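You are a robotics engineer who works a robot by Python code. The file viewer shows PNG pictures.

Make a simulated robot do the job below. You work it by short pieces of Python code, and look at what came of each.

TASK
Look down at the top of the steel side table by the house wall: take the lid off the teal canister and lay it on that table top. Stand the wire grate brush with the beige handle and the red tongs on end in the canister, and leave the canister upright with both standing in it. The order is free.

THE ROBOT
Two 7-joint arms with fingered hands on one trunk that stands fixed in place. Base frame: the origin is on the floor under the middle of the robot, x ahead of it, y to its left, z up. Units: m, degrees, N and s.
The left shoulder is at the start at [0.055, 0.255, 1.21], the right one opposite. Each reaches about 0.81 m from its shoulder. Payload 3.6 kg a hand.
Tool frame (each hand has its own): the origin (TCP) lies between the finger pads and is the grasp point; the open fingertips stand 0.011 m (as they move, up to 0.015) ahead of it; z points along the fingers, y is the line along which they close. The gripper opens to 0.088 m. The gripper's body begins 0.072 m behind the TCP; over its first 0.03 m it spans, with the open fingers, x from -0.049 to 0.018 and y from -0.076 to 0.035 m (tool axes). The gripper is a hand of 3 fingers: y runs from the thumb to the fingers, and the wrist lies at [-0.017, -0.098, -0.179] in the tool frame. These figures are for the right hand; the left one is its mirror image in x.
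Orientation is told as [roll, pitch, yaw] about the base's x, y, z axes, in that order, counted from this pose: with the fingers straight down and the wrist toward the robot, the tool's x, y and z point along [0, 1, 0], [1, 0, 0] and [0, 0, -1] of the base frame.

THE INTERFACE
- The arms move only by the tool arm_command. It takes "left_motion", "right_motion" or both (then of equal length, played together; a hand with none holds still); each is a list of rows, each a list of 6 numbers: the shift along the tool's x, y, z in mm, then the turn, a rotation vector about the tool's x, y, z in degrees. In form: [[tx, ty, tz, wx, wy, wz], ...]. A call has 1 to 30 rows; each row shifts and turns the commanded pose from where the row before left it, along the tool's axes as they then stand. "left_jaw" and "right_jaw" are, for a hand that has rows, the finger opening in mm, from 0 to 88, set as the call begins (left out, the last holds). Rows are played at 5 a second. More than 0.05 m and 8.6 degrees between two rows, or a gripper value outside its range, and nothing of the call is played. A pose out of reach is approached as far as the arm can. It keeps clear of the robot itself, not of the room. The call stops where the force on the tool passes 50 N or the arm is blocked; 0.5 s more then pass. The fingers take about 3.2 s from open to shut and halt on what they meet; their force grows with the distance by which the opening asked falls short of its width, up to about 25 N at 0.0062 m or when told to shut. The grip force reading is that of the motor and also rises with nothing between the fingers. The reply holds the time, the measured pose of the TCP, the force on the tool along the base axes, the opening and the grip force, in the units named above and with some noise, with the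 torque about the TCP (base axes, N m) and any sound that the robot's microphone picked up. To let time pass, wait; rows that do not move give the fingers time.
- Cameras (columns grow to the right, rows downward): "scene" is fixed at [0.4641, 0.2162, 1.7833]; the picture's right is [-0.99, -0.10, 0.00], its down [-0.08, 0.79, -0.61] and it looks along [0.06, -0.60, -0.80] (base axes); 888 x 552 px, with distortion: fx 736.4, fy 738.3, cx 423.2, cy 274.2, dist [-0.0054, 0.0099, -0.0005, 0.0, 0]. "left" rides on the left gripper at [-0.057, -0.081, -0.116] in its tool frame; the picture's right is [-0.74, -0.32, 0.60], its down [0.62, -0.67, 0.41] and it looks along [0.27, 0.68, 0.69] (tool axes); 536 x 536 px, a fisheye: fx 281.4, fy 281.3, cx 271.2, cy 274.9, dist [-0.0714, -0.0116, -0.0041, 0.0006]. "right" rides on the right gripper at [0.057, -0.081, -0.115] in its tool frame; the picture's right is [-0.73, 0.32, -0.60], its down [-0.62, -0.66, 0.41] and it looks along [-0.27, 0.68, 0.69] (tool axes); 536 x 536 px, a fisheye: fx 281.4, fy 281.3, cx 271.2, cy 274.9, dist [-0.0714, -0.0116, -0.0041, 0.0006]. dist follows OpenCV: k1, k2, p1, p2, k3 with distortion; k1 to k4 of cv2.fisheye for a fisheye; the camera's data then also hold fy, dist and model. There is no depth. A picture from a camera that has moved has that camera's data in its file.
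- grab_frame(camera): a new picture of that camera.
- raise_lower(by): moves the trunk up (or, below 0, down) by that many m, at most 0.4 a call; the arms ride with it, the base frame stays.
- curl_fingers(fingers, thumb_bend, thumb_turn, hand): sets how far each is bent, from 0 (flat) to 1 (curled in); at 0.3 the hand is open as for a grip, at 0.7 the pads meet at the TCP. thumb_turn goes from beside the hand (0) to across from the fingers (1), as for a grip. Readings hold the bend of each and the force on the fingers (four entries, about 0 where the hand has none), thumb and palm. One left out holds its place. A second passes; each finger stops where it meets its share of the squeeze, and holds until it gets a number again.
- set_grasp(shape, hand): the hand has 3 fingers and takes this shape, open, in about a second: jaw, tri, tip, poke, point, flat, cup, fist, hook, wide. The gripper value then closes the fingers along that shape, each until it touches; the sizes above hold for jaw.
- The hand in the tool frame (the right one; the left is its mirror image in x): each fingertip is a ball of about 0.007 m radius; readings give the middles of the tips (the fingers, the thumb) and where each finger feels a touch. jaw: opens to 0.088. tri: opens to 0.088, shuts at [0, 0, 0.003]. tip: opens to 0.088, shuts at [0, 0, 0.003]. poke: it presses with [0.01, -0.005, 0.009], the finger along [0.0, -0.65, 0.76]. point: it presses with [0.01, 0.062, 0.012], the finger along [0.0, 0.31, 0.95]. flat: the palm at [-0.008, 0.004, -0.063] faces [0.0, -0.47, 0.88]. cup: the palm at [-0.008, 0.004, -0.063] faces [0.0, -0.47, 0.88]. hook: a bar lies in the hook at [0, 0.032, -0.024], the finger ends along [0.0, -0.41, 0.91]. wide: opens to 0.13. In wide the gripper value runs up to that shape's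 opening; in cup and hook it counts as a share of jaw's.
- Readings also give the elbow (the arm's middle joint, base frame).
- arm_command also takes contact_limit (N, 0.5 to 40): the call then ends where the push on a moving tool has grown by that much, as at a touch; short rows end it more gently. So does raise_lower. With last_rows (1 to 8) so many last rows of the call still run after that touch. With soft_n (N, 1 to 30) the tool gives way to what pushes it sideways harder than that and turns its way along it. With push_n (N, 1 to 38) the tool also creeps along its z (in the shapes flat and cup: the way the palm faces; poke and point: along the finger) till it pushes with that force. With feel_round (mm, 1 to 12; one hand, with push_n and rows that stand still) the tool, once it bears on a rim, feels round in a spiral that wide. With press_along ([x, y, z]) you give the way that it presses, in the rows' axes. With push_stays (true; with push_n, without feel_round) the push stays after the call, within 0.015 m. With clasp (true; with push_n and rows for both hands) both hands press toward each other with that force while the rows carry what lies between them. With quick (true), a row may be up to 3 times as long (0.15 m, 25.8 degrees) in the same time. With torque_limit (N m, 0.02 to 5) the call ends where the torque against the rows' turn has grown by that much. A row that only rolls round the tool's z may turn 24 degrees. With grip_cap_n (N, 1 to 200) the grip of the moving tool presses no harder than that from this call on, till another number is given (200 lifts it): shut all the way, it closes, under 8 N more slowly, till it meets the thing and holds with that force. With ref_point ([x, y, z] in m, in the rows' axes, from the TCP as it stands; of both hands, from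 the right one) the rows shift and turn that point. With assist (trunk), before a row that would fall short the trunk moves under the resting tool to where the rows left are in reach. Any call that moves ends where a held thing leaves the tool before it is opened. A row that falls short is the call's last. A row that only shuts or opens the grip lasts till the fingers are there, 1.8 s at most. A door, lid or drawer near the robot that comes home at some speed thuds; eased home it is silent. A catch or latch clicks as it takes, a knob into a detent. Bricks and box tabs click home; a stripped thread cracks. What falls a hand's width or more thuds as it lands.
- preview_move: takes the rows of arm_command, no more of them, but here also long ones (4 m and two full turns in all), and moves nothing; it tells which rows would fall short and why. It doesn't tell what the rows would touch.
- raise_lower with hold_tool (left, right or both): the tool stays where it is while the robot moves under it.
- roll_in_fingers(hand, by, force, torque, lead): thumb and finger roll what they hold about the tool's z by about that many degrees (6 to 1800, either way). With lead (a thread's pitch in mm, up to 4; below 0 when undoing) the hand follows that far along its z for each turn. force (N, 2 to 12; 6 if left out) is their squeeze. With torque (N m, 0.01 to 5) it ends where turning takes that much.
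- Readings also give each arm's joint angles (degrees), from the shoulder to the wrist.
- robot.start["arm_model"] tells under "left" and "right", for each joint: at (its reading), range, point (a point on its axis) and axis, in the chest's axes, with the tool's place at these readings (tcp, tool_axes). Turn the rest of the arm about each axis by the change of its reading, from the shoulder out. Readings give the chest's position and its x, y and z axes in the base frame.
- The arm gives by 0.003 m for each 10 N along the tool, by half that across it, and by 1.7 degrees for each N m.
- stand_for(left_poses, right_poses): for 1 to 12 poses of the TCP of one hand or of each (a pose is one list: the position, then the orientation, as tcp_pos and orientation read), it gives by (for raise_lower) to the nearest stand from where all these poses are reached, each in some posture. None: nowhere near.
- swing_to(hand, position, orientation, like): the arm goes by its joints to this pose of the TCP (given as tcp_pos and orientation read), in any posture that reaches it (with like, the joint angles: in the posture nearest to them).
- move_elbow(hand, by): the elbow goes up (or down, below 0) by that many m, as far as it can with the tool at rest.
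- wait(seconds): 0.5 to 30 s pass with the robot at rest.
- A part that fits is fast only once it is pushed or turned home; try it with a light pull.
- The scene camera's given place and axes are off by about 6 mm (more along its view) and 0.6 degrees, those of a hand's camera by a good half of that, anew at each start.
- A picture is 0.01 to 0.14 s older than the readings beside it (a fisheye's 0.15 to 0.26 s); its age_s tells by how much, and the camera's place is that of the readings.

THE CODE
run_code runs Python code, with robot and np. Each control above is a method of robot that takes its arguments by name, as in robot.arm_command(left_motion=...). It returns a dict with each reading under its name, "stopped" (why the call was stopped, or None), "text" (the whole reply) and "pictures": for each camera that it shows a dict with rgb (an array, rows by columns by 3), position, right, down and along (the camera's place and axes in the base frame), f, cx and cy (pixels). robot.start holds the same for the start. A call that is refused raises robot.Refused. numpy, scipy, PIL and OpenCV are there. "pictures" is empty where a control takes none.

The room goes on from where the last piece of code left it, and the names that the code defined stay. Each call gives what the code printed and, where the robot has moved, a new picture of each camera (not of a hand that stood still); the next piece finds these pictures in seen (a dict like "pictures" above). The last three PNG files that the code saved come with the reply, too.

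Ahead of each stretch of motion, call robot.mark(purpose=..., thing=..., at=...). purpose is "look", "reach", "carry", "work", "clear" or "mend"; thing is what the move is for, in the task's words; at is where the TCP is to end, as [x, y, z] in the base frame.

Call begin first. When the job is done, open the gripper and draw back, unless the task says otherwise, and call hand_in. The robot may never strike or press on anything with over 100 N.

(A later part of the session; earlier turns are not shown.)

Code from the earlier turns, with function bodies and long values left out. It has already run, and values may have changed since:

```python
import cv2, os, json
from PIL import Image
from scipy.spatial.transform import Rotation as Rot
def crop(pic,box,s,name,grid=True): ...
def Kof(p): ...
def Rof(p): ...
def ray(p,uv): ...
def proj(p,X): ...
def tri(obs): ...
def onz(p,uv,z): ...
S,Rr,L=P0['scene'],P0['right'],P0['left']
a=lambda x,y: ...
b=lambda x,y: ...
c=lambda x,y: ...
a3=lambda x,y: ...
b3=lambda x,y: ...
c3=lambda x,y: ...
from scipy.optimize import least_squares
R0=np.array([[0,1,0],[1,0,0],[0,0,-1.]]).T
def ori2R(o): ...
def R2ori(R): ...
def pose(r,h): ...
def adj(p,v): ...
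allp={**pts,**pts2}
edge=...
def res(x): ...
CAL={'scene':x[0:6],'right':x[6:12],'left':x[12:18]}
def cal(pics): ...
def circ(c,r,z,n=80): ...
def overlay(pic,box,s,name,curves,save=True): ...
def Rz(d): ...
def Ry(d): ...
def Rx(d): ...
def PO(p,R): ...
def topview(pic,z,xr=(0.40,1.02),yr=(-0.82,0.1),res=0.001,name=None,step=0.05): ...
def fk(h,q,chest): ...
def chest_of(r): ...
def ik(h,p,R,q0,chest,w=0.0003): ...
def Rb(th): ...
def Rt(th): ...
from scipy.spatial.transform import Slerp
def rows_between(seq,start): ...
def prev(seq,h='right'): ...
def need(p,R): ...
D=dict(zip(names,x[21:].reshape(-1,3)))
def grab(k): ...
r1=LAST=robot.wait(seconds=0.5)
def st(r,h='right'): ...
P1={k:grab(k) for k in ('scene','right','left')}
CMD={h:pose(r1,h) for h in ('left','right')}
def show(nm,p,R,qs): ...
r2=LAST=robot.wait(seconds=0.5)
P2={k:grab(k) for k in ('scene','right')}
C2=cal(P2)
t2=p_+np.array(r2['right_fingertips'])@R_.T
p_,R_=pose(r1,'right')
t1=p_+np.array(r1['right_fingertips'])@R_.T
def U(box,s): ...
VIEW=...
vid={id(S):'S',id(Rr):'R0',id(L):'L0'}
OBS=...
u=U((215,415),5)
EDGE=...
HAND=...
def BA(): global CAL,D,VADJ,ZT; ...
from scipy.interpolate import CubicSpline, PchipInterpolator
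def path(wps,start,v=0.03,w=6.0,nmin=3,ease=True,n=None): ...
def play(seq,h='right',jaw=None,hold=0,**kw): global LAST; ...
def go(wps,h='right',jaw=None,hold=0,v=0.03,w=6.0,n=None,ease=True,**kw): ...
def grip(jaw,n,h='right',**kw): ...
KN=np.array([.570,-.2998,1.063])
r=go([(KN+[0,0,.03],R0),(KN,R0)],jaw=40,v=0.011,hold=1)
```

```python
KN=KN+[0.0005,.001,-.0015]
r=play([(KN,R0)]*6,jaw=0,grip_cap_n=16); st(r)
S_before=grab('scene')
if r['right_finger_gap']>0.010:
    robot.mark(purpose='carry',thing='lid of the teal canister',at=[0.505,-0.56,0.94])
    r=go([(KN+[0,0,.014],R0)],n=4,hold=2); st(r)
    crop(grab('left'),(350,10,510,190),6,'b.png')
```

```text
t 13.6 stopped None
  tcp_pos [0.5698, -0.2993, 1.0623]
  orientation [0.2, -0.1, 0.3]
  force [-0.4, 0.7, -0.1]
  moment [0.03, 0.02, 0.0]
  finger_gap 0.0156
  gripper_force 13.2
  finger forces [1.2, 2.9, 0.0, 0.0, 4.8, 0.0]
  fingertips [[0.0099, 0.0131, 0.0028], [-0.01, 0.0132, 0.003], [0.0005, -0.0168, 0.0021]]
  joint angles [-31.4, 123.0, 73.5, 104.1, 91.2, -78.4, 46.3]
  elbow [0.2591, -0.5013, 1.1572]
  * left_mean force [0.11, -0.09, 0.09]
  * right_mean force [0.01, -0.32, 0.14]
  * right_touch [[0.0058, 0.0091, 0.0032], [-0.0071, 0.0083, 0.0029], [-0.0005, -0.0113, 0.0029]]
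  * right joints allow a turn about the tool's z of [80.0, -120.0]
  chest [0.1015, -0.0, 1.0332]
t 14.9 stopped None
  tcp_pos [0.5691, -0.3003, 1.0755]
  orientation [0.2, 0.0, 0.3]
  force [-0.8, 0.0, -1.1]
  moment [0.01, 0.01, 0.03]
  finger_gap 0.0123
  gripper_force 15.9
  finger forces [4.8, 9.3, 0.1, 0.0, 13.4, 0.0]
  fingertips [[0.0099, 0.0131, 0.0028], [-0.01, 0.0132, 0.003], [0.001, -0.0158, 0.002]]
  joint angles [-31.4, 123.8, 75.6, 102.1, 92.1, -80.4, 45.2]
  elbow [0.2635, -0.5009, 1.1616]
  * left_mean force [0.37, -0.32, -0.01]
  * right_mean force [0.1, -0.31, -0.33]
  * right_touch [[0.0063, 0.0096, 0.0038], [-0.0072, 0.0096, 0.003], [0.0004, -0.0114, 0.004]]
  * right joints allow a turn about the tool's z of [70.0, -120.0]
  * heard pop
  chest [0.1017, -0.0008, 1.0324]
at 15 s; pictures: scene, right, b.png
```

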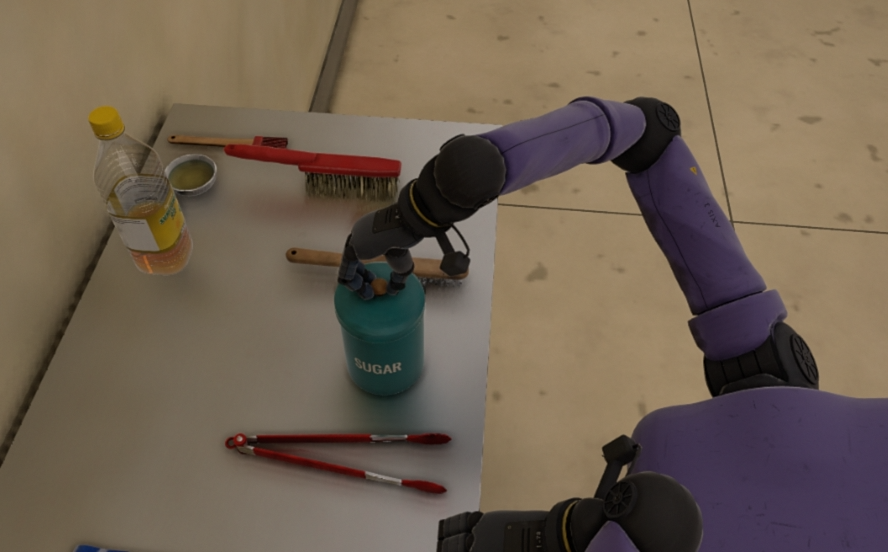

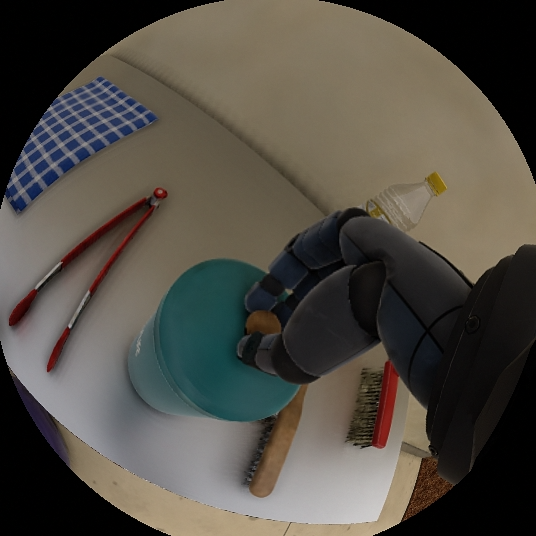

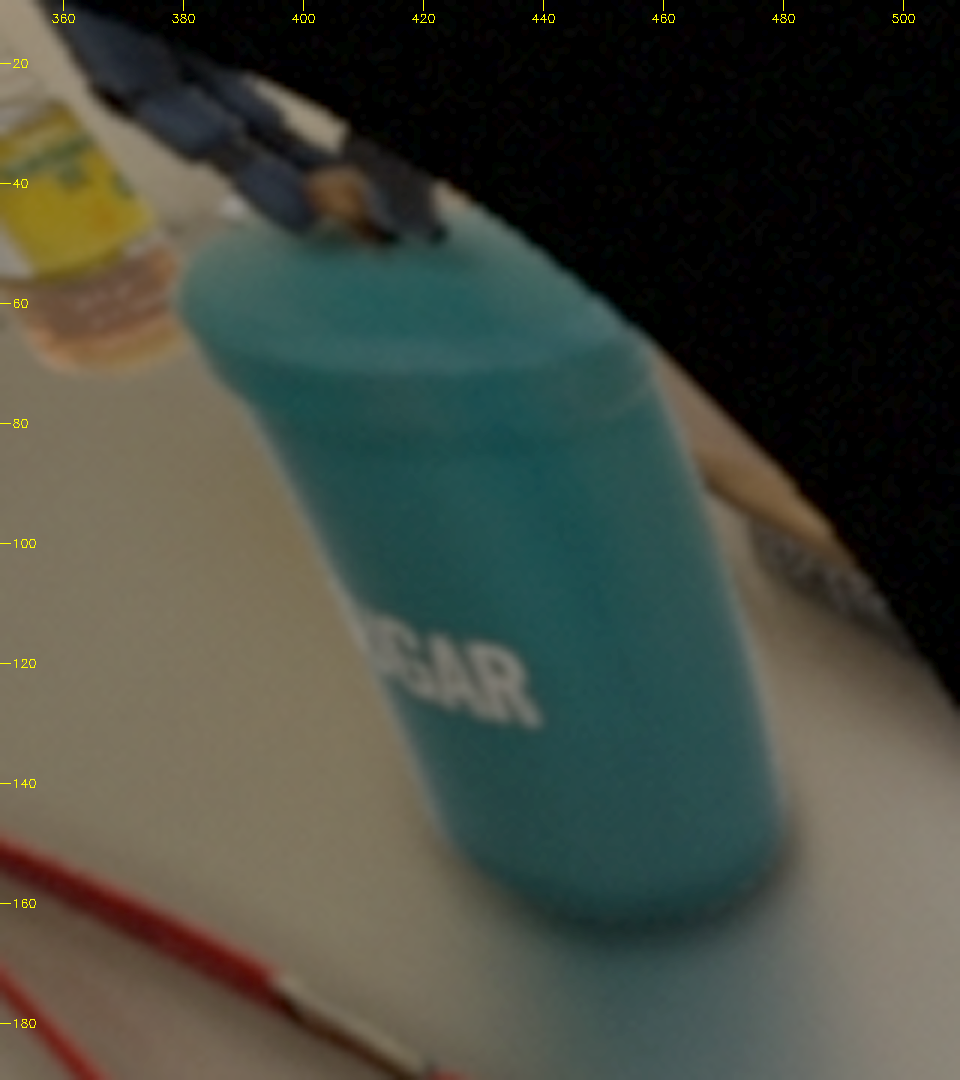

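```python
LP=np.array([.505,-.56,.939])
wps=[([.569,-.303,1.108],R0),([.535,-.44,1.10],R0),([.506,-.555,1.01],R0),(LP+[0,0,.011],R0)]
t=prev(wps); print(t)
if 'every row' in t:
    r=go(wps,v=0.024); st(r)
    r=go([(LP+[0,0,-.005],R0)],n=6,ease=False,contact_limit=3); st(r)
```

```text
every row is in reach
right fingertips at the last pose, as now bent (base frame): [[0.518, -0.55, 0.947], [0.518, -0.57, 0.947], [0.489, -0.559, 0.948]]
t 19.5 stopped None
  tcp_pos [0.5057, -0.5611, 0.9499]
  orientation [0.2, 0.0, 0.3]
  force [0.2, -0.4, -0.9]
  moment [-0.03, -0.02, 0.0]
  finger_gap 0.0134
  gripper_force 16.0
  finger forces [5.1, 9.8, 0.0, 0.0, 13.7, 0.0]
  fingertips [[0.0096, 0.0121, 0.0035], [-0.0099, 0.0118, 0.0029], [0.001, -0.0158, 0.002]]
  joint angles [-29.4, 87.1, 64.9, 96.7, 87.8, -73.9, 4.1]
  elbow [0.1319, -0.5671, 1.0292]
  * right_touch [[0.0062, 0.0089, 0.0027], [-0.0069, 0.0094, 0.003], [0.0, -0.0107, 0.0043]]
  * right joints allow a turn about the tool's z of [190.0, -100.0]
  chest [0.1008, -0.0014, 1.0333]
STOP stopped in row 6 (right hand): the force on the tool changed by as much as was asked; the commanded pose now lies on the row's line, as far along as the tool got
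t 21.2 stopped stopped in row 6 (right hand): the force on the tool changed by as much as was asked; the commanded pose now lies on the row's line, as far along as the tool got
  tcp_pos [0.5052, -0.5597, 0.9413]
  orientation [0.2, 0.0, 0.3]
  force [0.9, -1.3, 0.2]
  moment [0.02, 0.01, -0.04]
  finger_gap 0.0134
  gripper_force 16.3
  finger forces [5.6, 10.8, 0.0, 0.1, 14.9, 0.0]
  fingertips [[0.0096, 0.0121, 0.0035], [-0.0099, 0.0118, 0.0029], [0.001, -0.0158, 0.002]]
  joint angles [-29.7, 86.6, 63.9, 97.1, 87.5, -72.6, 4.1]
  elbow [0.1312, -0.5674, 1.0227]
  * right_touch [[0.006, 0.0087, 0.0024], [-0.0066, 0.0093, 0.0033], [0.0004, -0.0105, 0.0034]]
  * right joints allow a turn about the tool's z of [190.0, -100.0]
  * stopped in row 6 (right hand) the force on the tool changed by as much as was asked; the commanded pose now lies on the row's line, as far along as the tool got
  chest [0.1007, -0.0013, 1.0333]
at 21 s; pictures: scene, right
```

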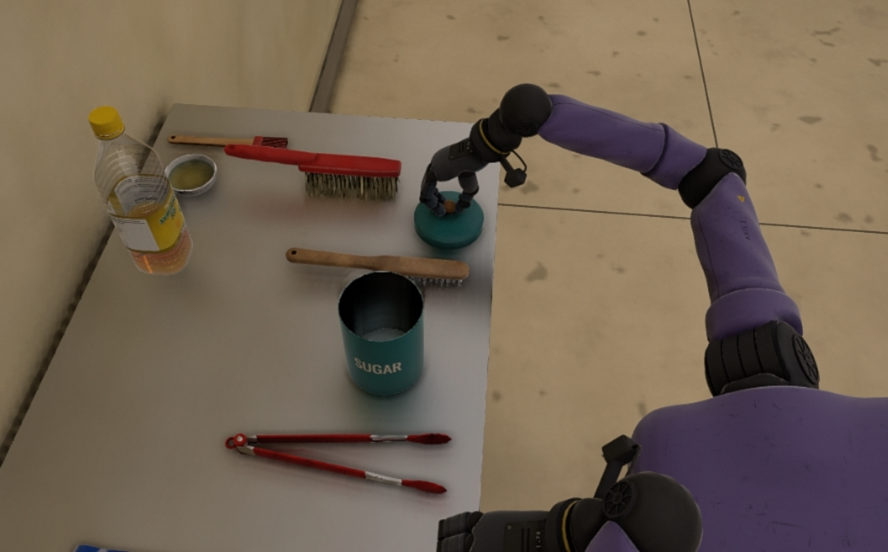

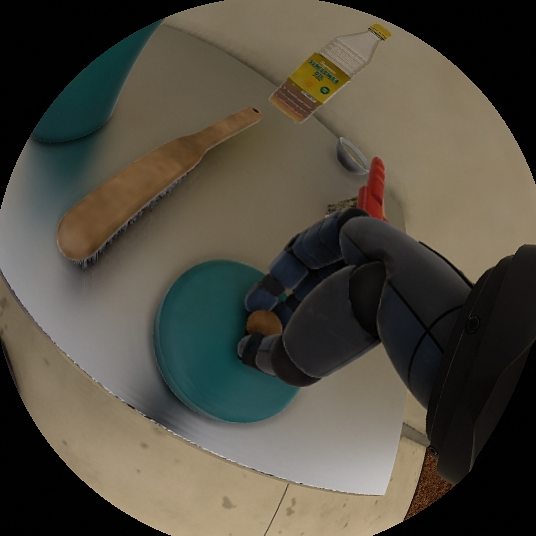

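```python
r3=LAST; P3={k:grab(k) for k in ('scene','right','left')}; C3=cal(P3)
cc=D['knob'][:2]
crop(P3['right'],(40,80,290,290),5,'a.png')
cv=[circ(cc,.052,.901),circ(cc,.052,1.036)]
i1=overlay(C3['scene'],(320,250,450,410),5,'',cv,False); i2=overlay(C3['left'],(370,30,500,190),5,'',cv,False)
Image.fromarray(np.hstack([i1,i2])).save('b.png')
print(((proj(C3['right'],D['hole'])-[40,80]+.5)*5))
ch=chest_of(r3); q3=np.array(r3['right_joint angles'])
for up in ([.51,-.555,1.0],[.52,-.55,1.03]):
  qs=show('up',up,R0,q3)
  for like in ([99,48,-56,44,105,-92,-100],[80,48,-30,44,105,-92,-100]):
    qa=show('pre',[.65,-.446,1.0],Rb(22),like)
    for s in np.linspace(0,1,6):
        p,R,P=fk('right',qs+(qa-qs)*s,ch)
        print('  ',round(s,1),p.round(3),R2ori(R).round(),P[3].round(3))
tail=[([.65,-.446,.99],Rb(22)),([.665,-.446,.93],Rb(22)),([.64,-.446,1.05],Rb(30)),([.58,-.4,1.25],Rz(20)@Rb(105)),([.58,-.3,1.25],Rz(20)@Rb(105)),([.60,-.3,1.09],Rz(20)@Rb(100)),([.53,-.32,1.12],Rz(20)@Rb(90)),([.55,-.2,1.12],Ry(-30)@R0),([.65,-.155,1.0],Rt(15)),([.665,-.155,.913],Rt(15))]
print(prev([([.51,-.555,1.0],R0)]+tail))
```

```text
[[1081.1262  151.2276]]
up [-26.  92.  67.  92.  90. -79.   4.] 0.0 elb [ 0.152 -0.565  1.052] wr [ 0.412 -0.572  1.179]
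pre [108.  48. -56.  43. 104. -99. -95.] 0.0 elb [ 0.343 -0.47   1.059] wr [ 0.599 -0.544  1.172]
   0.0 [ 0.51  -0.555  1.   ] [-0. -0. -0.] [ 0.152 -0.565  1.052]
   0.2 [ 0.473 -0.618  0.955] [3. 1. 6.] [ 0.134 -0.566  1.009]
   0.4 [ 0.482 -0.615  0.896] [ 8. -3. 20.] [ 0.161 -0.557  0.963]
   0.6 [ 0.538 -0.562  0.871] [ 5. -9. 42.] [ 0.223 -0.537  0.947]
   0.8 [ 0.604 -0.495  0.906] [ -7. -10.  67.] [ 0.295 -0.507  0.979]
   1.0 [ 0.65  -0.446  1.   ] [-22.  -0.  90.] [ 0.343 -0.47   1.059]
pre [ 103.   45.  -39.   43.   91. -104.  -94.] 0.0 elb [ 0.352 -0.461  1.045] wr [ 0.599 -0.544  1.172]
   0.0 [ 0.51  -0.555  1.   ] [-0. -0. -0.] [ 0.152 -0.565  1.052]
   0.2 [ 0.468 -0.628  0.962] [2. 0. 4.] [ 0.132 -0.566  1.007]
   0.4 [ 0.473 -0.634  0.902] [ 6. -2. 17.] [ 0.158 -0.557  0.958]
   0.6 [ 0.528 -0.584  0.873] [ 4. -8. 38.] [ 0.222 -0.535  0.937]
   0.8 [ 0.6   -0.511  0.906] [ -7. -10.  65.] [ 0.298 -0.502  0.966]
   1.0 [ 0.65  -0.446  1.   ] [-22.  -0.  90.] [ 0.352 -0.461  1.045]
up [-25.  97.  68.  88.  92. -81.   5.] 0.0 elb [ 0.167 -0.561  1.072] wr [ 0.422 -0.567  1.209]
pre [108.  48. -56.  43. 104. -99. -95.] 0.0 elb [ 0.343 -0.47   1.059] wr [ 0.599 -0.544  1.172]
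   0.0 [ 0.52 -0.55  1.03] [-0. -0. -0.] [ 0.167 -0.561  1.072]
   0.2 [ 0.472 -0.626  0.984] [3. 1. 5.] [ 0.139 -0.567  1.029]
   0.4 [ 0.474 -0.63   0.916] [ 7. -3. 18.] [ 0.158 -0.561  0.978]
   0.6 [ 0.529 -0.578  0.881] [ 6. -9. 40.] [ 0.218 -0.541  0.955]
   0.8 [ 0.6   -0.504  0.909] [ -6. -11.  66.] [ 0.292 -0.51   0.982]
   1.0 [ 0.65  -0.446  1.   ] [-22.  -0.  90.] [ 0.343 -0.47   1.059]
pre [ 103.   45.  -39.   43.   91. -104.  -94.] 0.0 elb [ 0.352 -0.461  1.045] wr [ 0.599 -0.544  1.172]
   0.0 [ 0.52 -0.55  1.03] [-0. -0. -0.] [ 0.167 -0.561  1.072]
   0.2 [ 0.467 -0.635  0.991] [2. 0. 3.] [ 0.137 -0.567  1.027]
   0.4 [ 0.464 -0.647  0.922] [ 6. -2. 16.] [ 0.156 -0.56   0.973]
   0.6 [ 0.519 -0.598  0.883] [ 4. -8. 37.] [ 0.217 -0.539  0.946]
   0.8 [ 0.595 -0.52   0.909] [ -7. -10.  64.] [ 0.295 -0.505  0.969]
   1.0 [ 0.65  -0.446  1.   ] [-22.  -0.  90.] [ 0.352 -0.461  1.045]
every row is in reach
right fingertips at the last pose, as now bent (base frame): [[0.677, -0.169, 0.91], [0.658, -0.168, 0.905], [0.668, -0.14, 0.908]]
at 21 s; pictures: scene, a.png, b.png
```

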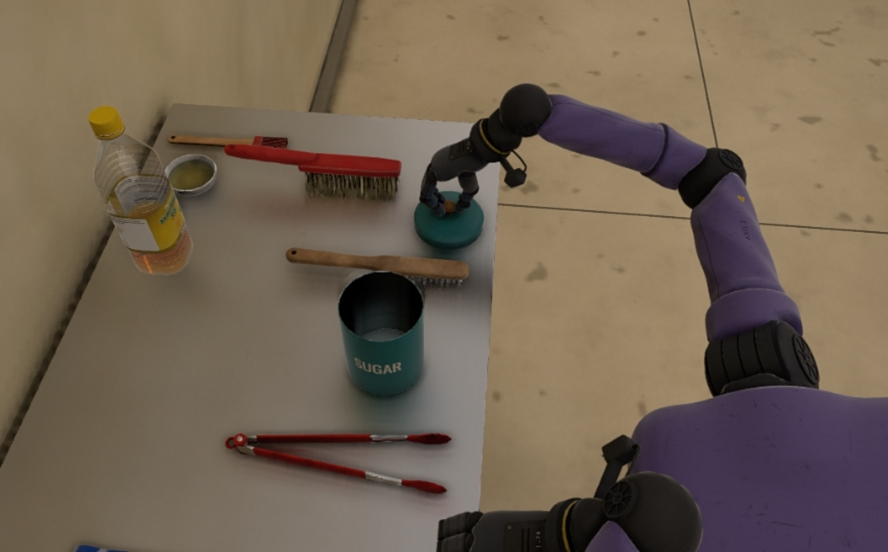

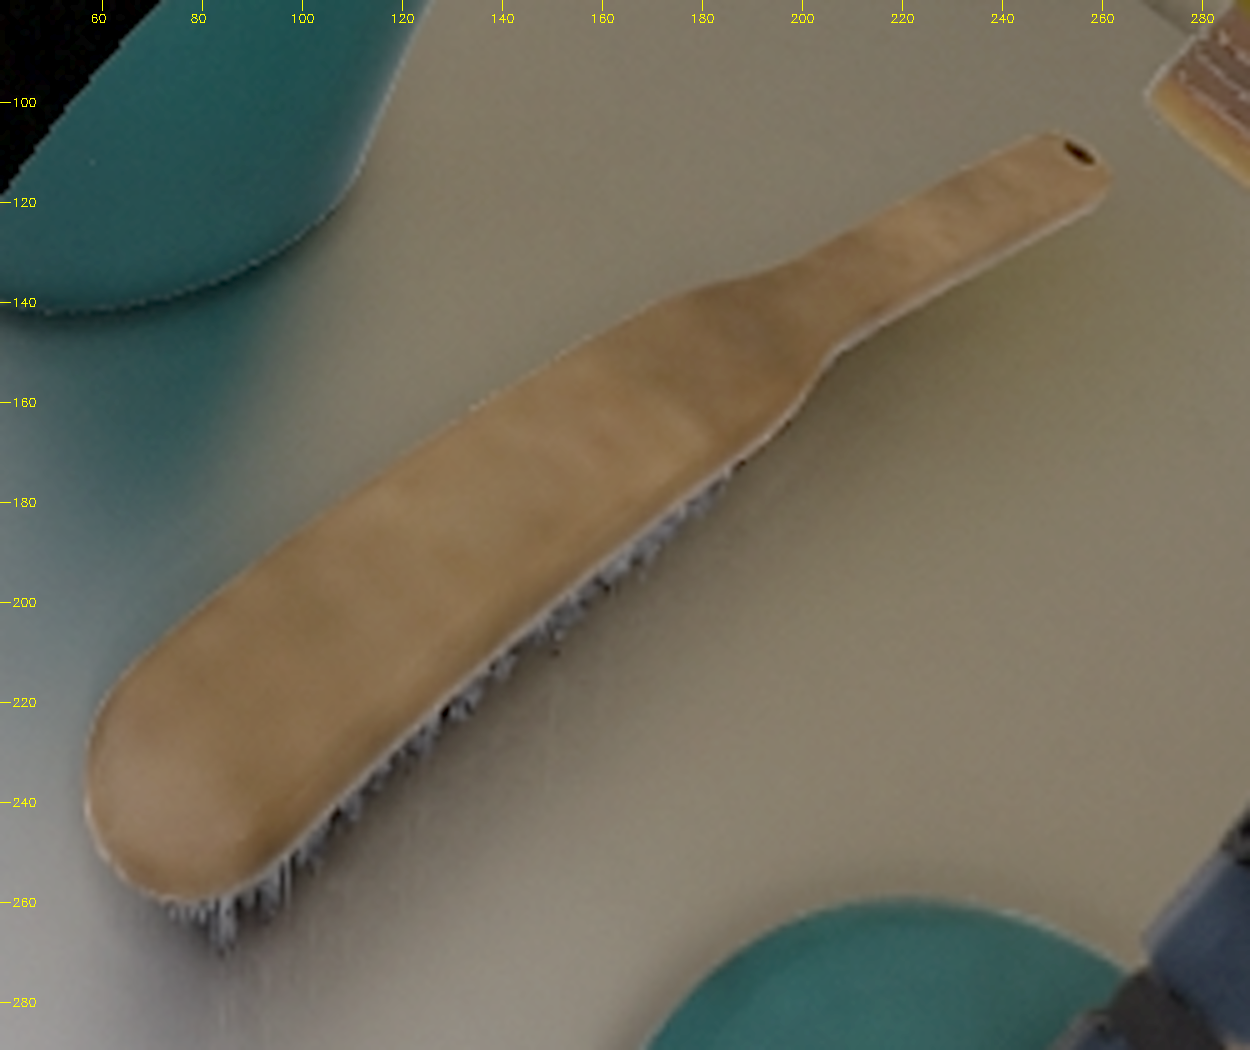

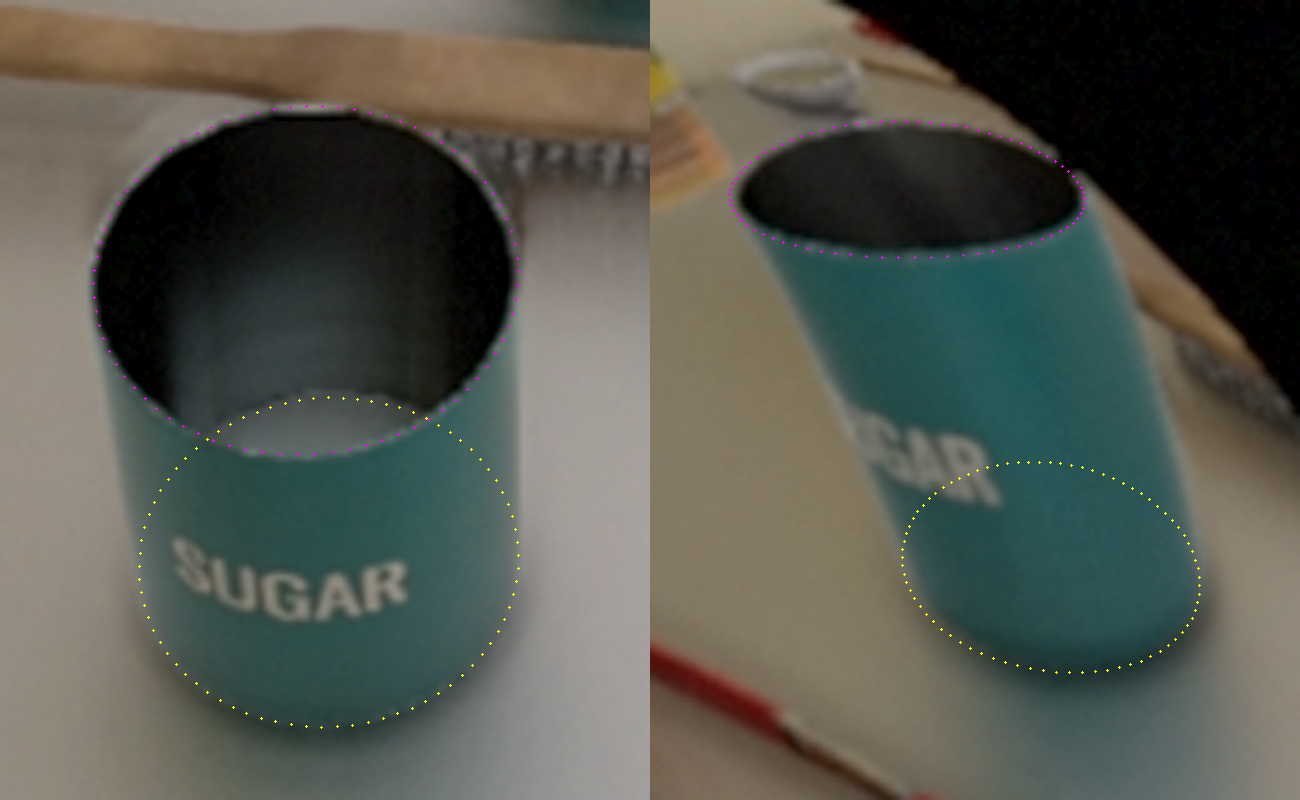

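```python
Cs={'S':adj(S,CAL['scene']),'R0':VADJ['R0'],'R1':VADJ['R1'],'R3':C3['right'],'R2':VADJ['R2']}
ims=[topview(Cs[k],.934,(0.44,0.78),(-0.49,-0.40),0.0004,step=.02) for k in Cs]
Image.fromarray(np.hstack(ims)).save('b.png')
def prof(pic,xx,z,ys):
    uv=proj(pic,np.c_[np.full(len(ys),xx),ys,np.full(len(ys),z)]).astype(np.float32)
    return cv2.remap(pic['rgb'].astype(np.float32),uv[None,:,0],uv[None,:,1],cv2.INTER_LINEAR)[0]
ys=np.arange(-.475,-.415,.0002)
for xx in (.49,.52,.55,.63,.65,.67,.69,.71):
    out=[];A=[];B=[]
    for k in ('S','R1','R3'):
        c_=prof(Cs[k],xx,.934,ys); m=(c_[:,0]-c_[:,2])/(c_[:,0]+c_[:,2]); w=ys[m>0.21]
        if len(w):
            yc=(w.min()+w.max())/2; out.append((k,round(yc,4),round(np.ptp(w),4)))
            o=Cs[k]['position']; sl=(yc-o[1])/(.934-o[2]); A.append([1,-sl]);B.append(yc)
    s=np.linalg.lstsq(np.array(A),np.array(B),rcond=None)[0]
    print(xx,out,s[0].round(4),(s[1]+.934).round(4))
```

```text
0.49 [('S', np.float64(-0.4412), np.float64(0.032)), ('R1', np.float64(-0.4434), np.float64(0.0312)), ('R3', np.float64(-0.4452), np.float64(0.0304))] -0.4438 0.9307
0.52 [('S', np.float64(-0.4404), np.float64(0.0348)), ('R1', np.float64(-0.4433), np.float64(0.033)), ('R3', np.float64(-0.445), np.float64(0.0308))] -0.4435 0.9302
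0.55 [('S', np.float64(-0.4417), np.float64(0.0318)), ('R1', np.float64(-0.4434), np.float64(0.0332)), ('R3', np.float64(-0.4445), np.float64(0.0314))] -0.4435 0.9317
0.63 [('S', np.float64(-0.442), np.float64(0.0232)), ('R1', np.float64(-0.4403), np.float64(0.0294)), ('R3', np.float64(-0.4543), np.float64(0.0414))] -0.4472 0.924
0.65 [('S', np.float64(-0.4423), np.float64(0.0254)), ('R1', np.float64(-0.4402), np.float64(0.0304)), ('R3', np.float64(-0.454), np.float64(0.042))] -0.4471 0.9246
0.67 [('S', np.float64(-0.4429), np.float64(0.0266)), ('R1', np.float64(-0.4432), np.float64(0.0256)), ('R3', np.float64(-0.4538), np.float64(0.0424))] -0.4482 0.925
0.69 [('S', np.float64(-0.4432), np.float64(0.0276)), ('R1', np.float64(-0.441), np.float64(0.0324)), ('R3', np.float64(-0.4535), np.float64(0.043))] -0.4473 0.9257
0.71 [('S', np.float64(-0.4437), np.float64(0.029)), ('R1', np.float64(-0.4371), np.float64(0.0402)), ('R3', np.float64(-0.4528), np.float64(0.0444))] -0.4457 0.9272
at 21 s; pictures: b.png
```

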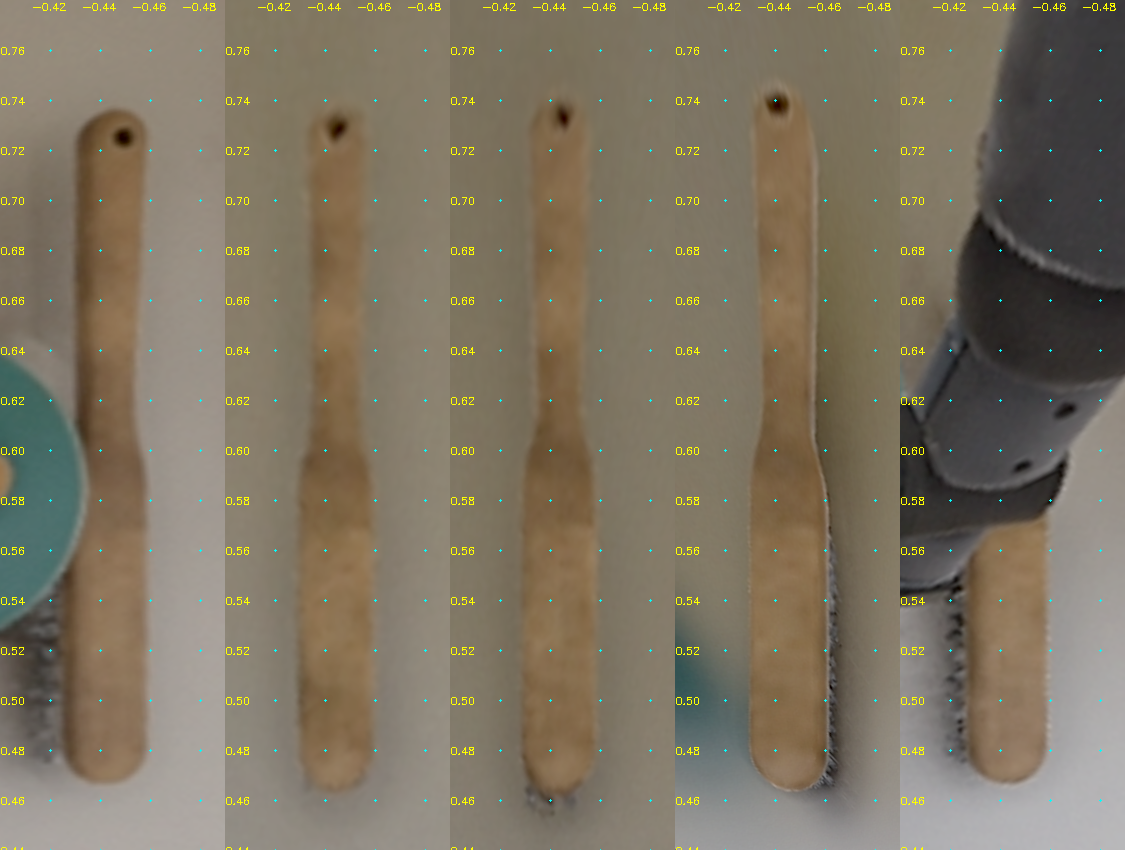

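```python
TH=16
BG=np.array([.66,-.444,.9335]); RB=Rb(TH)
BP=BG-RB[:,2]*0.055
p0,Rc=CMD['right']
seq=[CMD['right']]*3+path([(p0+[0.003,0.003,.04],R0),([.58,-.50,1.0],Ry(-8)@Rz(48)@R0),(BP,RB)],CMD['right'],v=0.02,w=7)
print(len(seq))
tail=[(BG,RB),([.64,-.446,1.05],Rb(30)),([.58,-.4,1.25],Rz(20)@Rb(100)),([.58,-.3,1.25],Rz(20)@Rb(100)),([.60,-.3,1.09],Rz(20)@Rb(96)),([.53,-.32,1.12],Rz(20)@Rb(90)),([.55,-.2,1.12],Ry(-30)@R0),([.665,-.155,.913],Rt(15))]
print(prev(seq+tail))
```

```text
21
every row is in reach
right fingertips at the last pose, as now bent (base frame): [[0.677, -0.169, 0.91], [0.658, -0.168, 0.905], [0.668, -0.14, 0.909]]
at 21 s; pictures: scene
```

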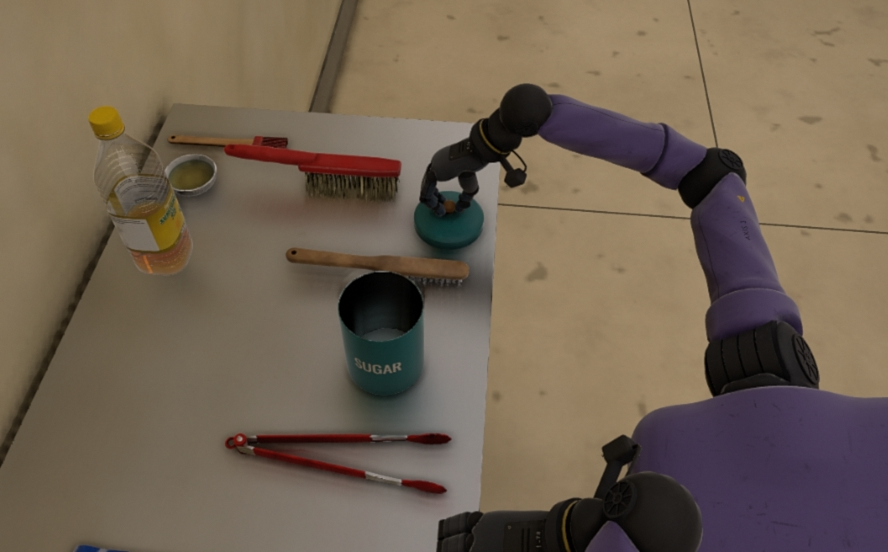

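```python
robot.mark(purpose='clear',thing='lid of the teal canister',at=p0.tolist())
r=grip(44,1); print(r['right_finger_gap'],r['time_s'])
robot.mark(purpose='reach',thing='wire grate brush with the beige handle',at=BG.tolist())
r=play(seq[3:],hold=1); st(r); print(CMD['right'][0],R2ori(CMD['right'][1]))
r4=r; P4={k:grab(k) for k in ('scene','right')}; C4=cal(P4)
def line(a_,b_,n=40): return np.linspace(a_,b_,n)
overlay(C4['right'],(120,240,380,480),4,'a.png',[np.array([D['hole'],[.66,-.444,.932]]),line([.467,-.444,.932],[.735,-.444,.932])])
```

```text
0.0434 22.6
t 27.2 stopped None
  tcp_pos [0.6446, -0.4466, 0.9841]
  orientation [-15.9, 0.0, 89.4]
  force [0.3, -0.6, 1.2]
  moment [-0.02, -0.02, -0.01]
  finger_gap 0.0435
  gripper_force 0.1
  finger forces [0.0, 0.0, 0.0, 0.1, 0.0, 0.0]
  fingertips [[0.0104, 0.0295, 0.0045], [-0.0099, 0.0287, 0.0041], [-0.0001, -0.0302, 0.0021]]
  joint angles [-52.5, 132.1, 70.1, 40.2, 140.7, -90.4, -100.5]
  elbow [0.3322, -0.4693, 1.1103]
  * right joints allow a turn about the tool's z of [230.0, -10.0]
  chest [0.1022, -0.0012, 1.0331]
[ 0.6448 -0.444   0.9864] [-16.   0.  90.]
at 27 s; pictures: scene, right, a.png
```

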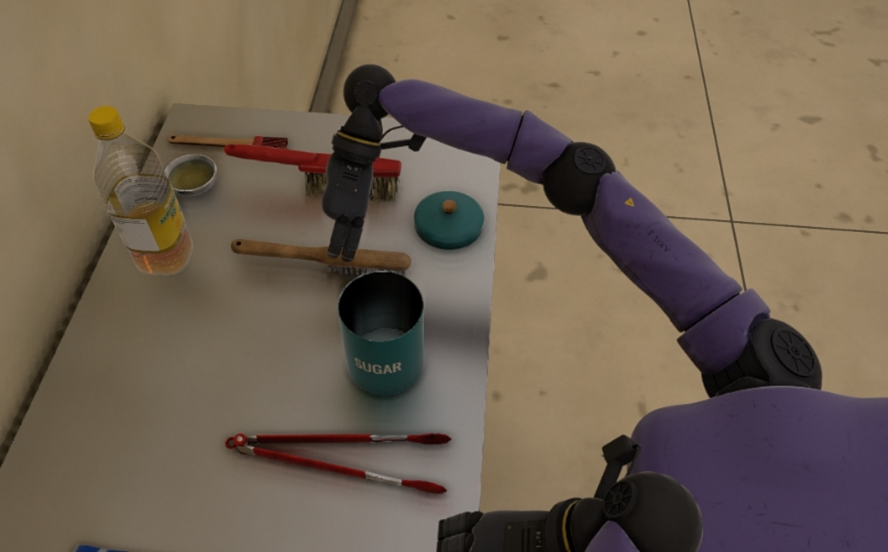

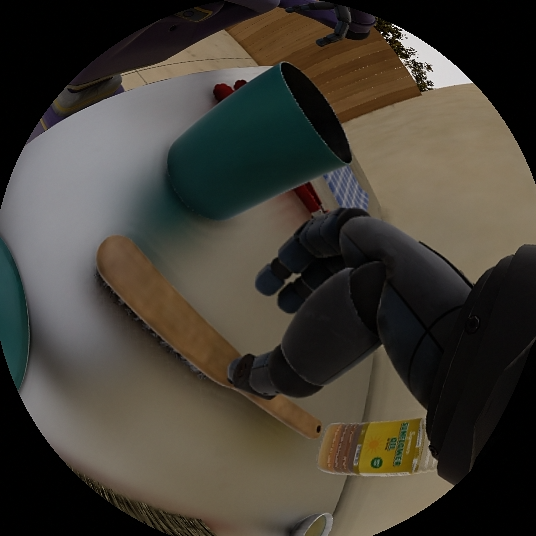

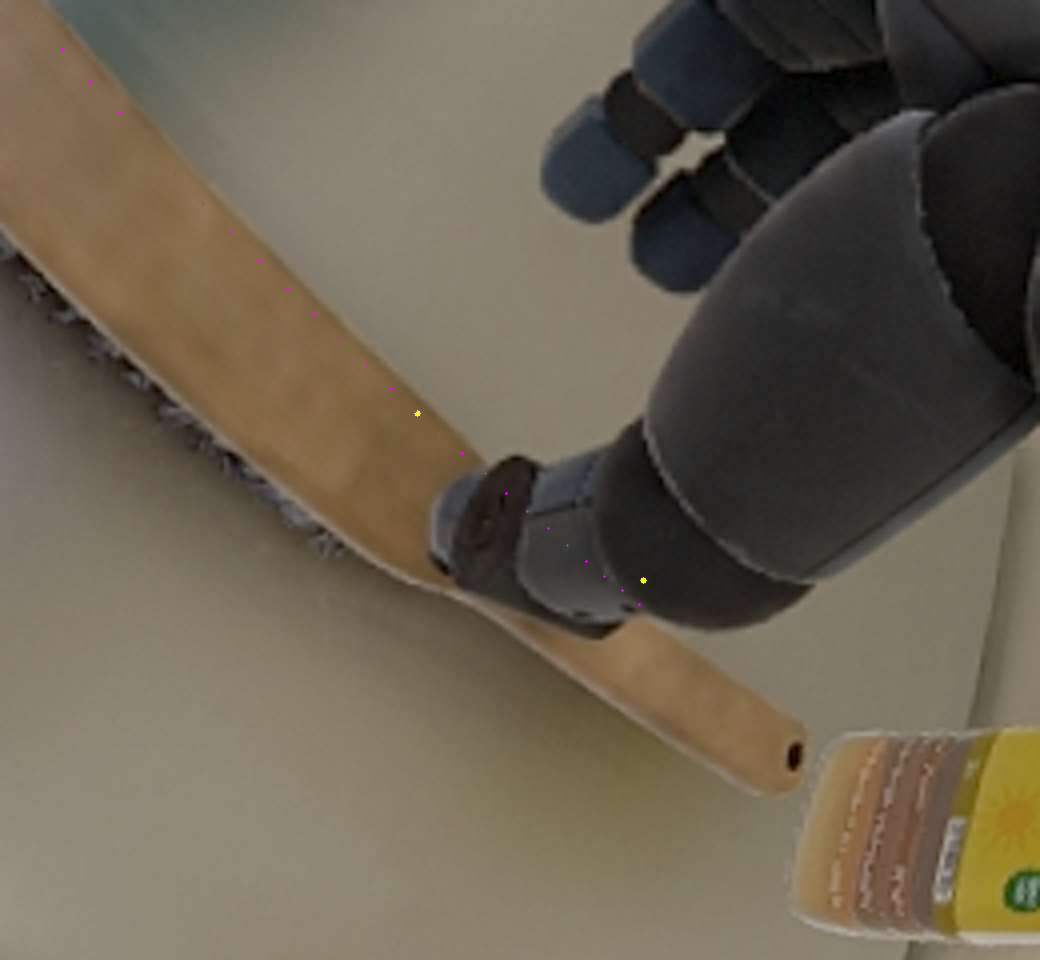

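```python
print(r4['text'])
r4=LAST=robot.wait(seconds=0.5); st(r4)
P4b={k:grab(k) for k in ('scene','right','left')}; C4=cal(P4b)
print(np.abs(cv2.GaussianBlur(P4b['scene']['rgb'][230:290,220:420].astype(float)-P4['scene']['rgb'][230:290,220:420],(5,5),0)).max())
topview(C4['scene'],0.9,name='a.png')
ims=[topview(C4[k],.932,(0.52,0.86),(-0.50,-0.40),0.0004,step=.02) for k in ('scene','right')]
Image.fromarray(np.hstack(ims)).save('b.png')
overlay(C4['right'],(140,40,380,240),4,'c.png',cv)
```

```text
time_s: 27.2
left_tcp_pos: [0.4139, -0.0062, 1.0561]
left_orientation: [0.2, 0.2, 0.1]
left_force: [0.2, -0.2, 1.1]
left_moment: [-0.03, 0.0, 0.04]
left_finger_gap: 0.0875
left_gripper_force: 0.0
left_shape: jaw
left_bend: [0.3, 0.3, 0.97]
left_finger forces: [0.1, 0.0, 0.1, 0.1, 0.1, 0.1]
left_fingertips: [[-0.0095, 0.0511, 0.0029], [0.0101, 0.0514, 0.003], [-0.0003, -0.051, 0.0012]]
left_joint angles: [126.1, 8.3, -66.1, 114.4, 84.0, -115.8, 101.5]
left_elbow: [0.4027, 0.2711, 1.1553]
right_tcp_pos: [0.6446, -0.4466, 0.9841]
right_orientation: [-15.9, 0.0, 89.4]
right_force: [0.3, -0.6, 1.2]
right_moment: [-0.02, -0.02, -0.01]
right_finger_gap: 0.0435
right_gripper_force: 0.1
right_shape: jaw
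right_bend: [0.5, 0.5, 1.0]
right_finger forces: [0.0, 0.0, 0.0, 0.1, 0.0, 0.0]
right_fingertips: [[0.0104, 0.0295, 0.0045], [-0.0099, 0.0287, 0.0041], [-0.0001, -0.0302, 0.0021]]
right_joint angles: [-52.5, 132.1, 70.1, 40.2, 140.7, -90.4, -100.5]
right_elbow: [0.3322, -0.4693, 1.1103]
right joints allow a turn about the tool's z of: [230.0, -10.0]
trunk travel left (down, up): [-0.175, 0.582]
chest position: [0.1022, -0.0012, 1.0331]
chest axes: [[0.9668, 0.0004, -0.2557], [0.0, 1.0, 0.0013], [0.2557, -0.0012, 0.9668]]
t 27.7 stopped None
  tcp_pos [0.6448, -0.4464, 0.9842]
  orientation [-15.9, 0.0, 89.4]
  force [0.5, -0.6, -0.4]
  moment [0.02, -0.03, -0.03]
  finger_gap 0.0435
  gripper_force 0.0
  finger forces [0.1, 0.0, 0.1, 0.1, 0.0, 0.0]
  fingertips [[0.0104, 0.0295, 0.0045], [-0.0099, 0.0287, 0.0041], [-0.0001, -0.0302, 0.0021]]
  joint angles [-52.5, 132.1, 70.1, 40.1, 140.7, -90.4, -100.5]
  elbow [0.3322, -0.4693, 1.1103]
  * left_mean force [0.12, -0.37, 0.31]
  * right_mean force [-0.46, -0.33, -0.07]
  chest [0.1023, -0.0012, 1.0331]
6.6640625
at 28 s; pictures: scene, a.png, b.png, c.png
```

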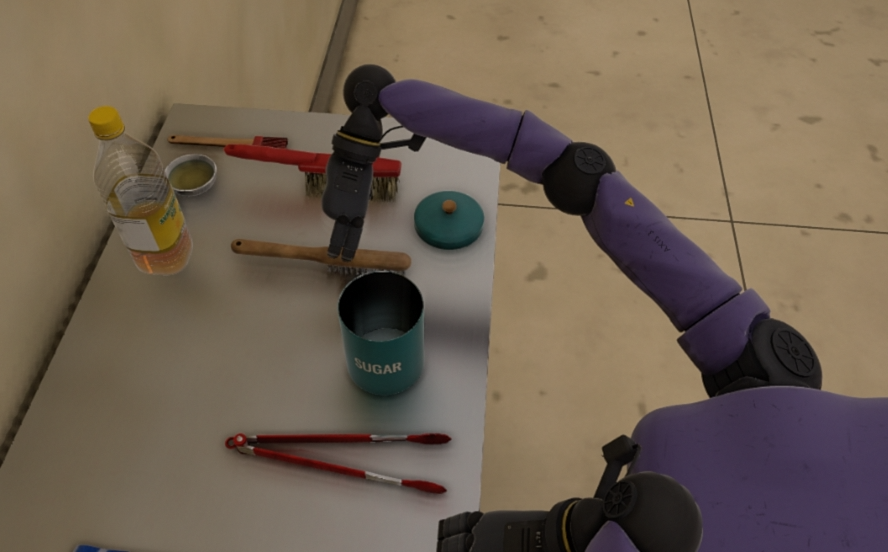

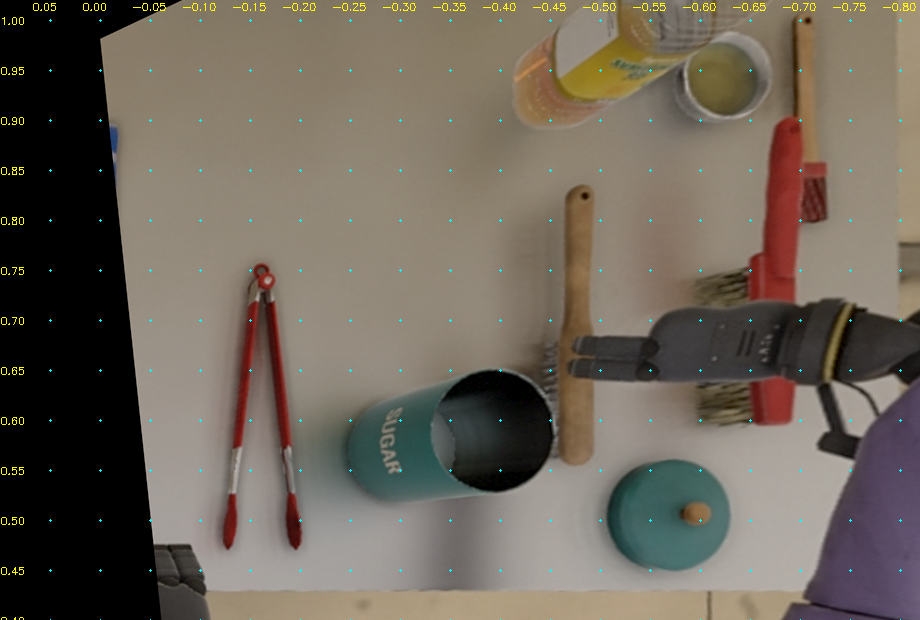

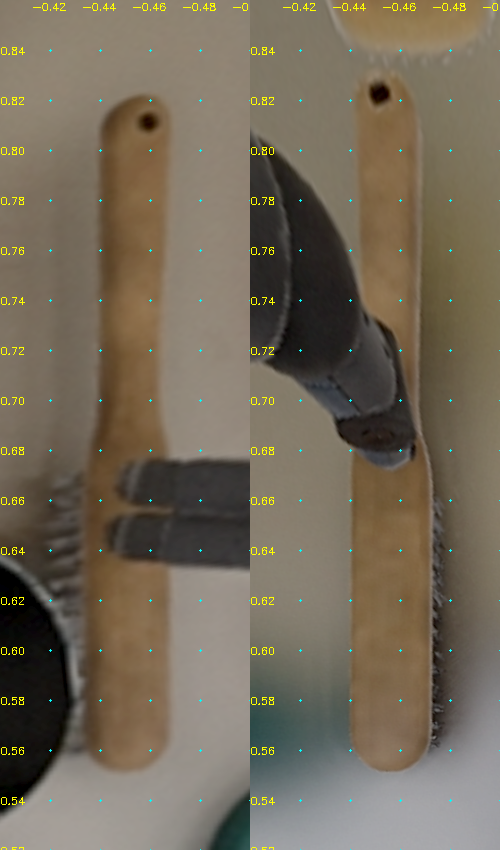

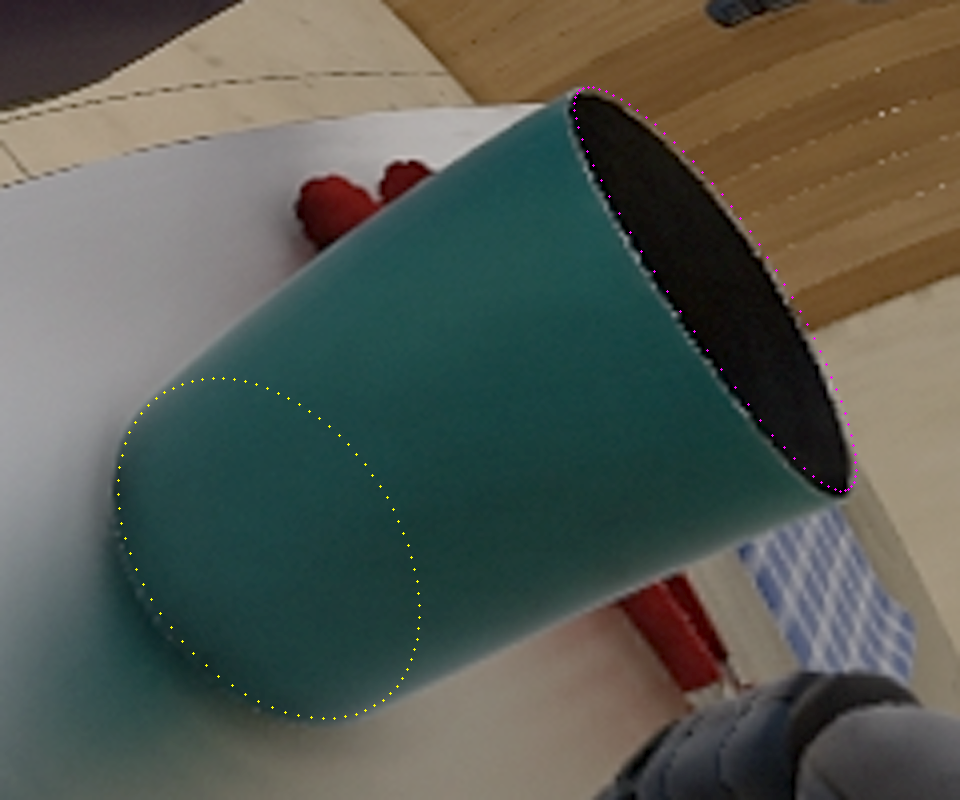

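```python
CMD={h:pose(r4,h) for h in ('left','right')}
ch=chest_of(r4)
CC=np.array([.5695,-.3000]); ZR=1.035; ZF=0.903
BG=np.array([.636,-.4545,.9325]); RB=Rb(16)
def toT(X,p,R): return (np.array(X)-p)@R
b_end=toT([.822,-.4548,.932],BG,RB); b_head=toT([.553,-.454,.929],BG,RB); print(b_end,b_head)
PSI=90
def Rins(lean): return Rz(PSI)@Rt(90-16+lean)
def pose_foot(f,R,e): return (np.array(f)-R@e,R)
over=pose_foot([CC[0],CC[1]-.015,ZR+.03],Rins(0),b_end)
fin=pose_foot([CC[0],CC[1]-.02,ZF],Rins(8),b_end)
def Rs(s): return Rz((PSI-180)*s)@Ry(90*s)@RB
wps=[(BG+[0,0,.03],RB),([.625,-.452,1.06],Rs(.15)),([.60,-.43,1.19],Rs(.55)),([.58,-.38,1.255],Rs(.88)),over]
print(over[0],fin[0])
seq=path(wps,(BG,RB),v=.03,w=7); print(len(seq))
q=np.array(r4['right_joint angles'])
for p,R in seq+[fin]:
    q,e1,e2=ik('right',p,R,q,ch); print(p.round(3),'end',(p+R@b_end).round(3),'head',(p+R@b_head).round(3),q.round(),round(e1,3))
print(prev([(BG,RB)]+seq+[fin]))
```

```text
[-0.1787 -0.0003  0.0517] [ 0.0807  0.0005 -0.0195]
[ 0.5698 -0.3155  1.251 ] [ 0.5698 -0.3464  1.0871]
22
[ 0.636 -0.454  0.942] end [ 0.822 -0.455  0.942] head [ 0.553 -0.454  0.939] [ -56.  128.   70.   46.  141.  -86. -103.] 0.0
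[ 0.636 -0.454  0.962] end [ 0.822 -0.455  0.961] head [ 0.553 -0.454  0.958] [ -54.  129.   70.   44.  141.  -88. -103.] 0.0
[ 0.634 -0.454  0.993] end [ 0.819 -0.467  0.979] head [ 0.552 -0.448  0.995] [-52. 133.  69.  36. 141. -94. -97.] 0.0
[ 0.631 -0.453  1.024] end [ 0.813 -0.479  0.997] head [ 0.549 -0.441  1.032] [ -51.  139.   69.   26.  141. -101.  -93.] 0.0
[ 0.626 -0.452  1.052] end [ 0.804 -0.491  1.012] head [ 0.546 -0.435  1.065] [ -51.  146.   68.   11.  141. -109.  -91.] 0.004
[ 0.623 -0.451  1.074] end [ 0.794 -0.501  1.021] head [ 0.546 -0.428  1.095] [ -49.  146.   69.   11.  141. -110.  -84.] 0.011
[ 0.619 -0.449  1.095] end [ 0.781 -0.511  1.027] head [ 0.546 -0.421  1.123] [ -47.  146.   70.   11.  141. -112.  -76.] 0.019
[ 0.616 -0.447  1.115] end [ 0.767 -0.518  1.032] head [ 0.548 -0.414  1.149] [ -46.  146.   71.   11.  140. -113.  -67.] 0.025
[ 0.613 -0.444  1.133] end [ 0.75  -0.523  1.036] head [ 0.55  -0.408  1.173] [ -44.  145.   73.   11.  140. -114.  -59.] 0.03
[ 0.609 -0.441  1.15 ] end [ 0.732 -0.526  1.04 ] head [ 0.553 -0.401  1.197] [ -44.  145.   75.   11.  140. -114.  -51.] 0.035
[ 0.606 -0.437  1.166] end [ 0.713 -0.526  1.043] head [ 0.556 -0.395  1.218] [ -43.  145.   78.   11.  139. -115.  -43.] 0.037
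[ 0.602 -0.433  1.18 ] end [ 0.693 -0.524  1.046] head [ 0.56  -0.39   1.238] [ -42.  145.   75.   11.  143. -115.  -35.] 0.039
[ 0.599 -0.429  1.194] end [ 0.673 -0.519  1.049] head [ 0.564 -0.386  1.256] [ -41.  144.   78.   11.  142. -115.  -27.] 0.038
[ 0.596 -0.424  1.208] end [ 0.657 -0.508  1.054] head [ 0.567 -0.383  1.275] [ -41.  143.   82.   11.  143. -114.  -19.] 0.034
[ 0.593 -0.418  1.223] end [ 0.641 -0.494  1.06 ] head [ 0.57  -0.38   1.293] [ -40.  143.   85.   11.  143. -112.  -12.] 0.028
[ 0.59  -0.41   1.236] end [ 0.626 -0.477  1.066] head [ 0.572 -0.377  1.31 ] [ -40.  143.   87.   11.  143. -110.   -5.] 0.021
[ 0.586 -0.401  1.246] end [ 0.611 -0.458  1.071] head [ 0.575 -0.373  1.324] [ -39.  142.   88.   11.  144. -108.    2.] 0.01
[ 0.583 -0.39   1.253] end [ 0.597 -0.434  1.073] head [ 0.576 -0.367  1.333] [ -39.  147.   89.    2.  144. -110.    5.] 0.002
[ 0.579 -0.376  1.255] end [ 0.584 -0.407  1.072] head [ 0.577 -0.359  1.336] [ -39.  147.   90.    2.  145. -107.   11.] 0.02
[ 0.575 -0.35   1.254] end [ 0.576 -0.365  1.069] head [ 0.574 -0.339  1.337] [ -40.  147.   90.    5.  147. -103.   16.] 0.046
[ 0.571 -0.327  1.252] end [ 0.572 -0.332  1.067] head [ 0.572 -0.321  1.335] [-40. 147.  90.   8. 148. -99.  21.] 0.065
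[ 0.57  -0.315  1.251] end [ 0.57  -0.315  1.065] head [ 0.57  -0.312  1.334] [-38. 113.  88.  80. 142. -58.  45.] 0.0
[ 0.57  -0.346  1.087] end [ 0.57  -0.32   0.903] head [ 0.57  -0.354  1.17 ] [-58.  98.  82.  94. 163. -43.  16.] 0.0
right hand would fall short: row 6, 7, 8, 9, 10, 11, 12, 13, 14, 15, 16, 17, 18, 19, 20, 21 (row 6: joint 2 at its end (1 is at the shoulder); short by 0.012 m and 2.0 degrees; another posture of the arm reaches the last pose; with assist the robot looks for a place from which the rows are in reach)
right fingertips at the last pose, as now bent (base frame): [[0.598, -0.339, 1.097], [0.598, -0.342, 1.077], [0.539, -0.343, 1.087]]
at 28 s; pictures: scene
```

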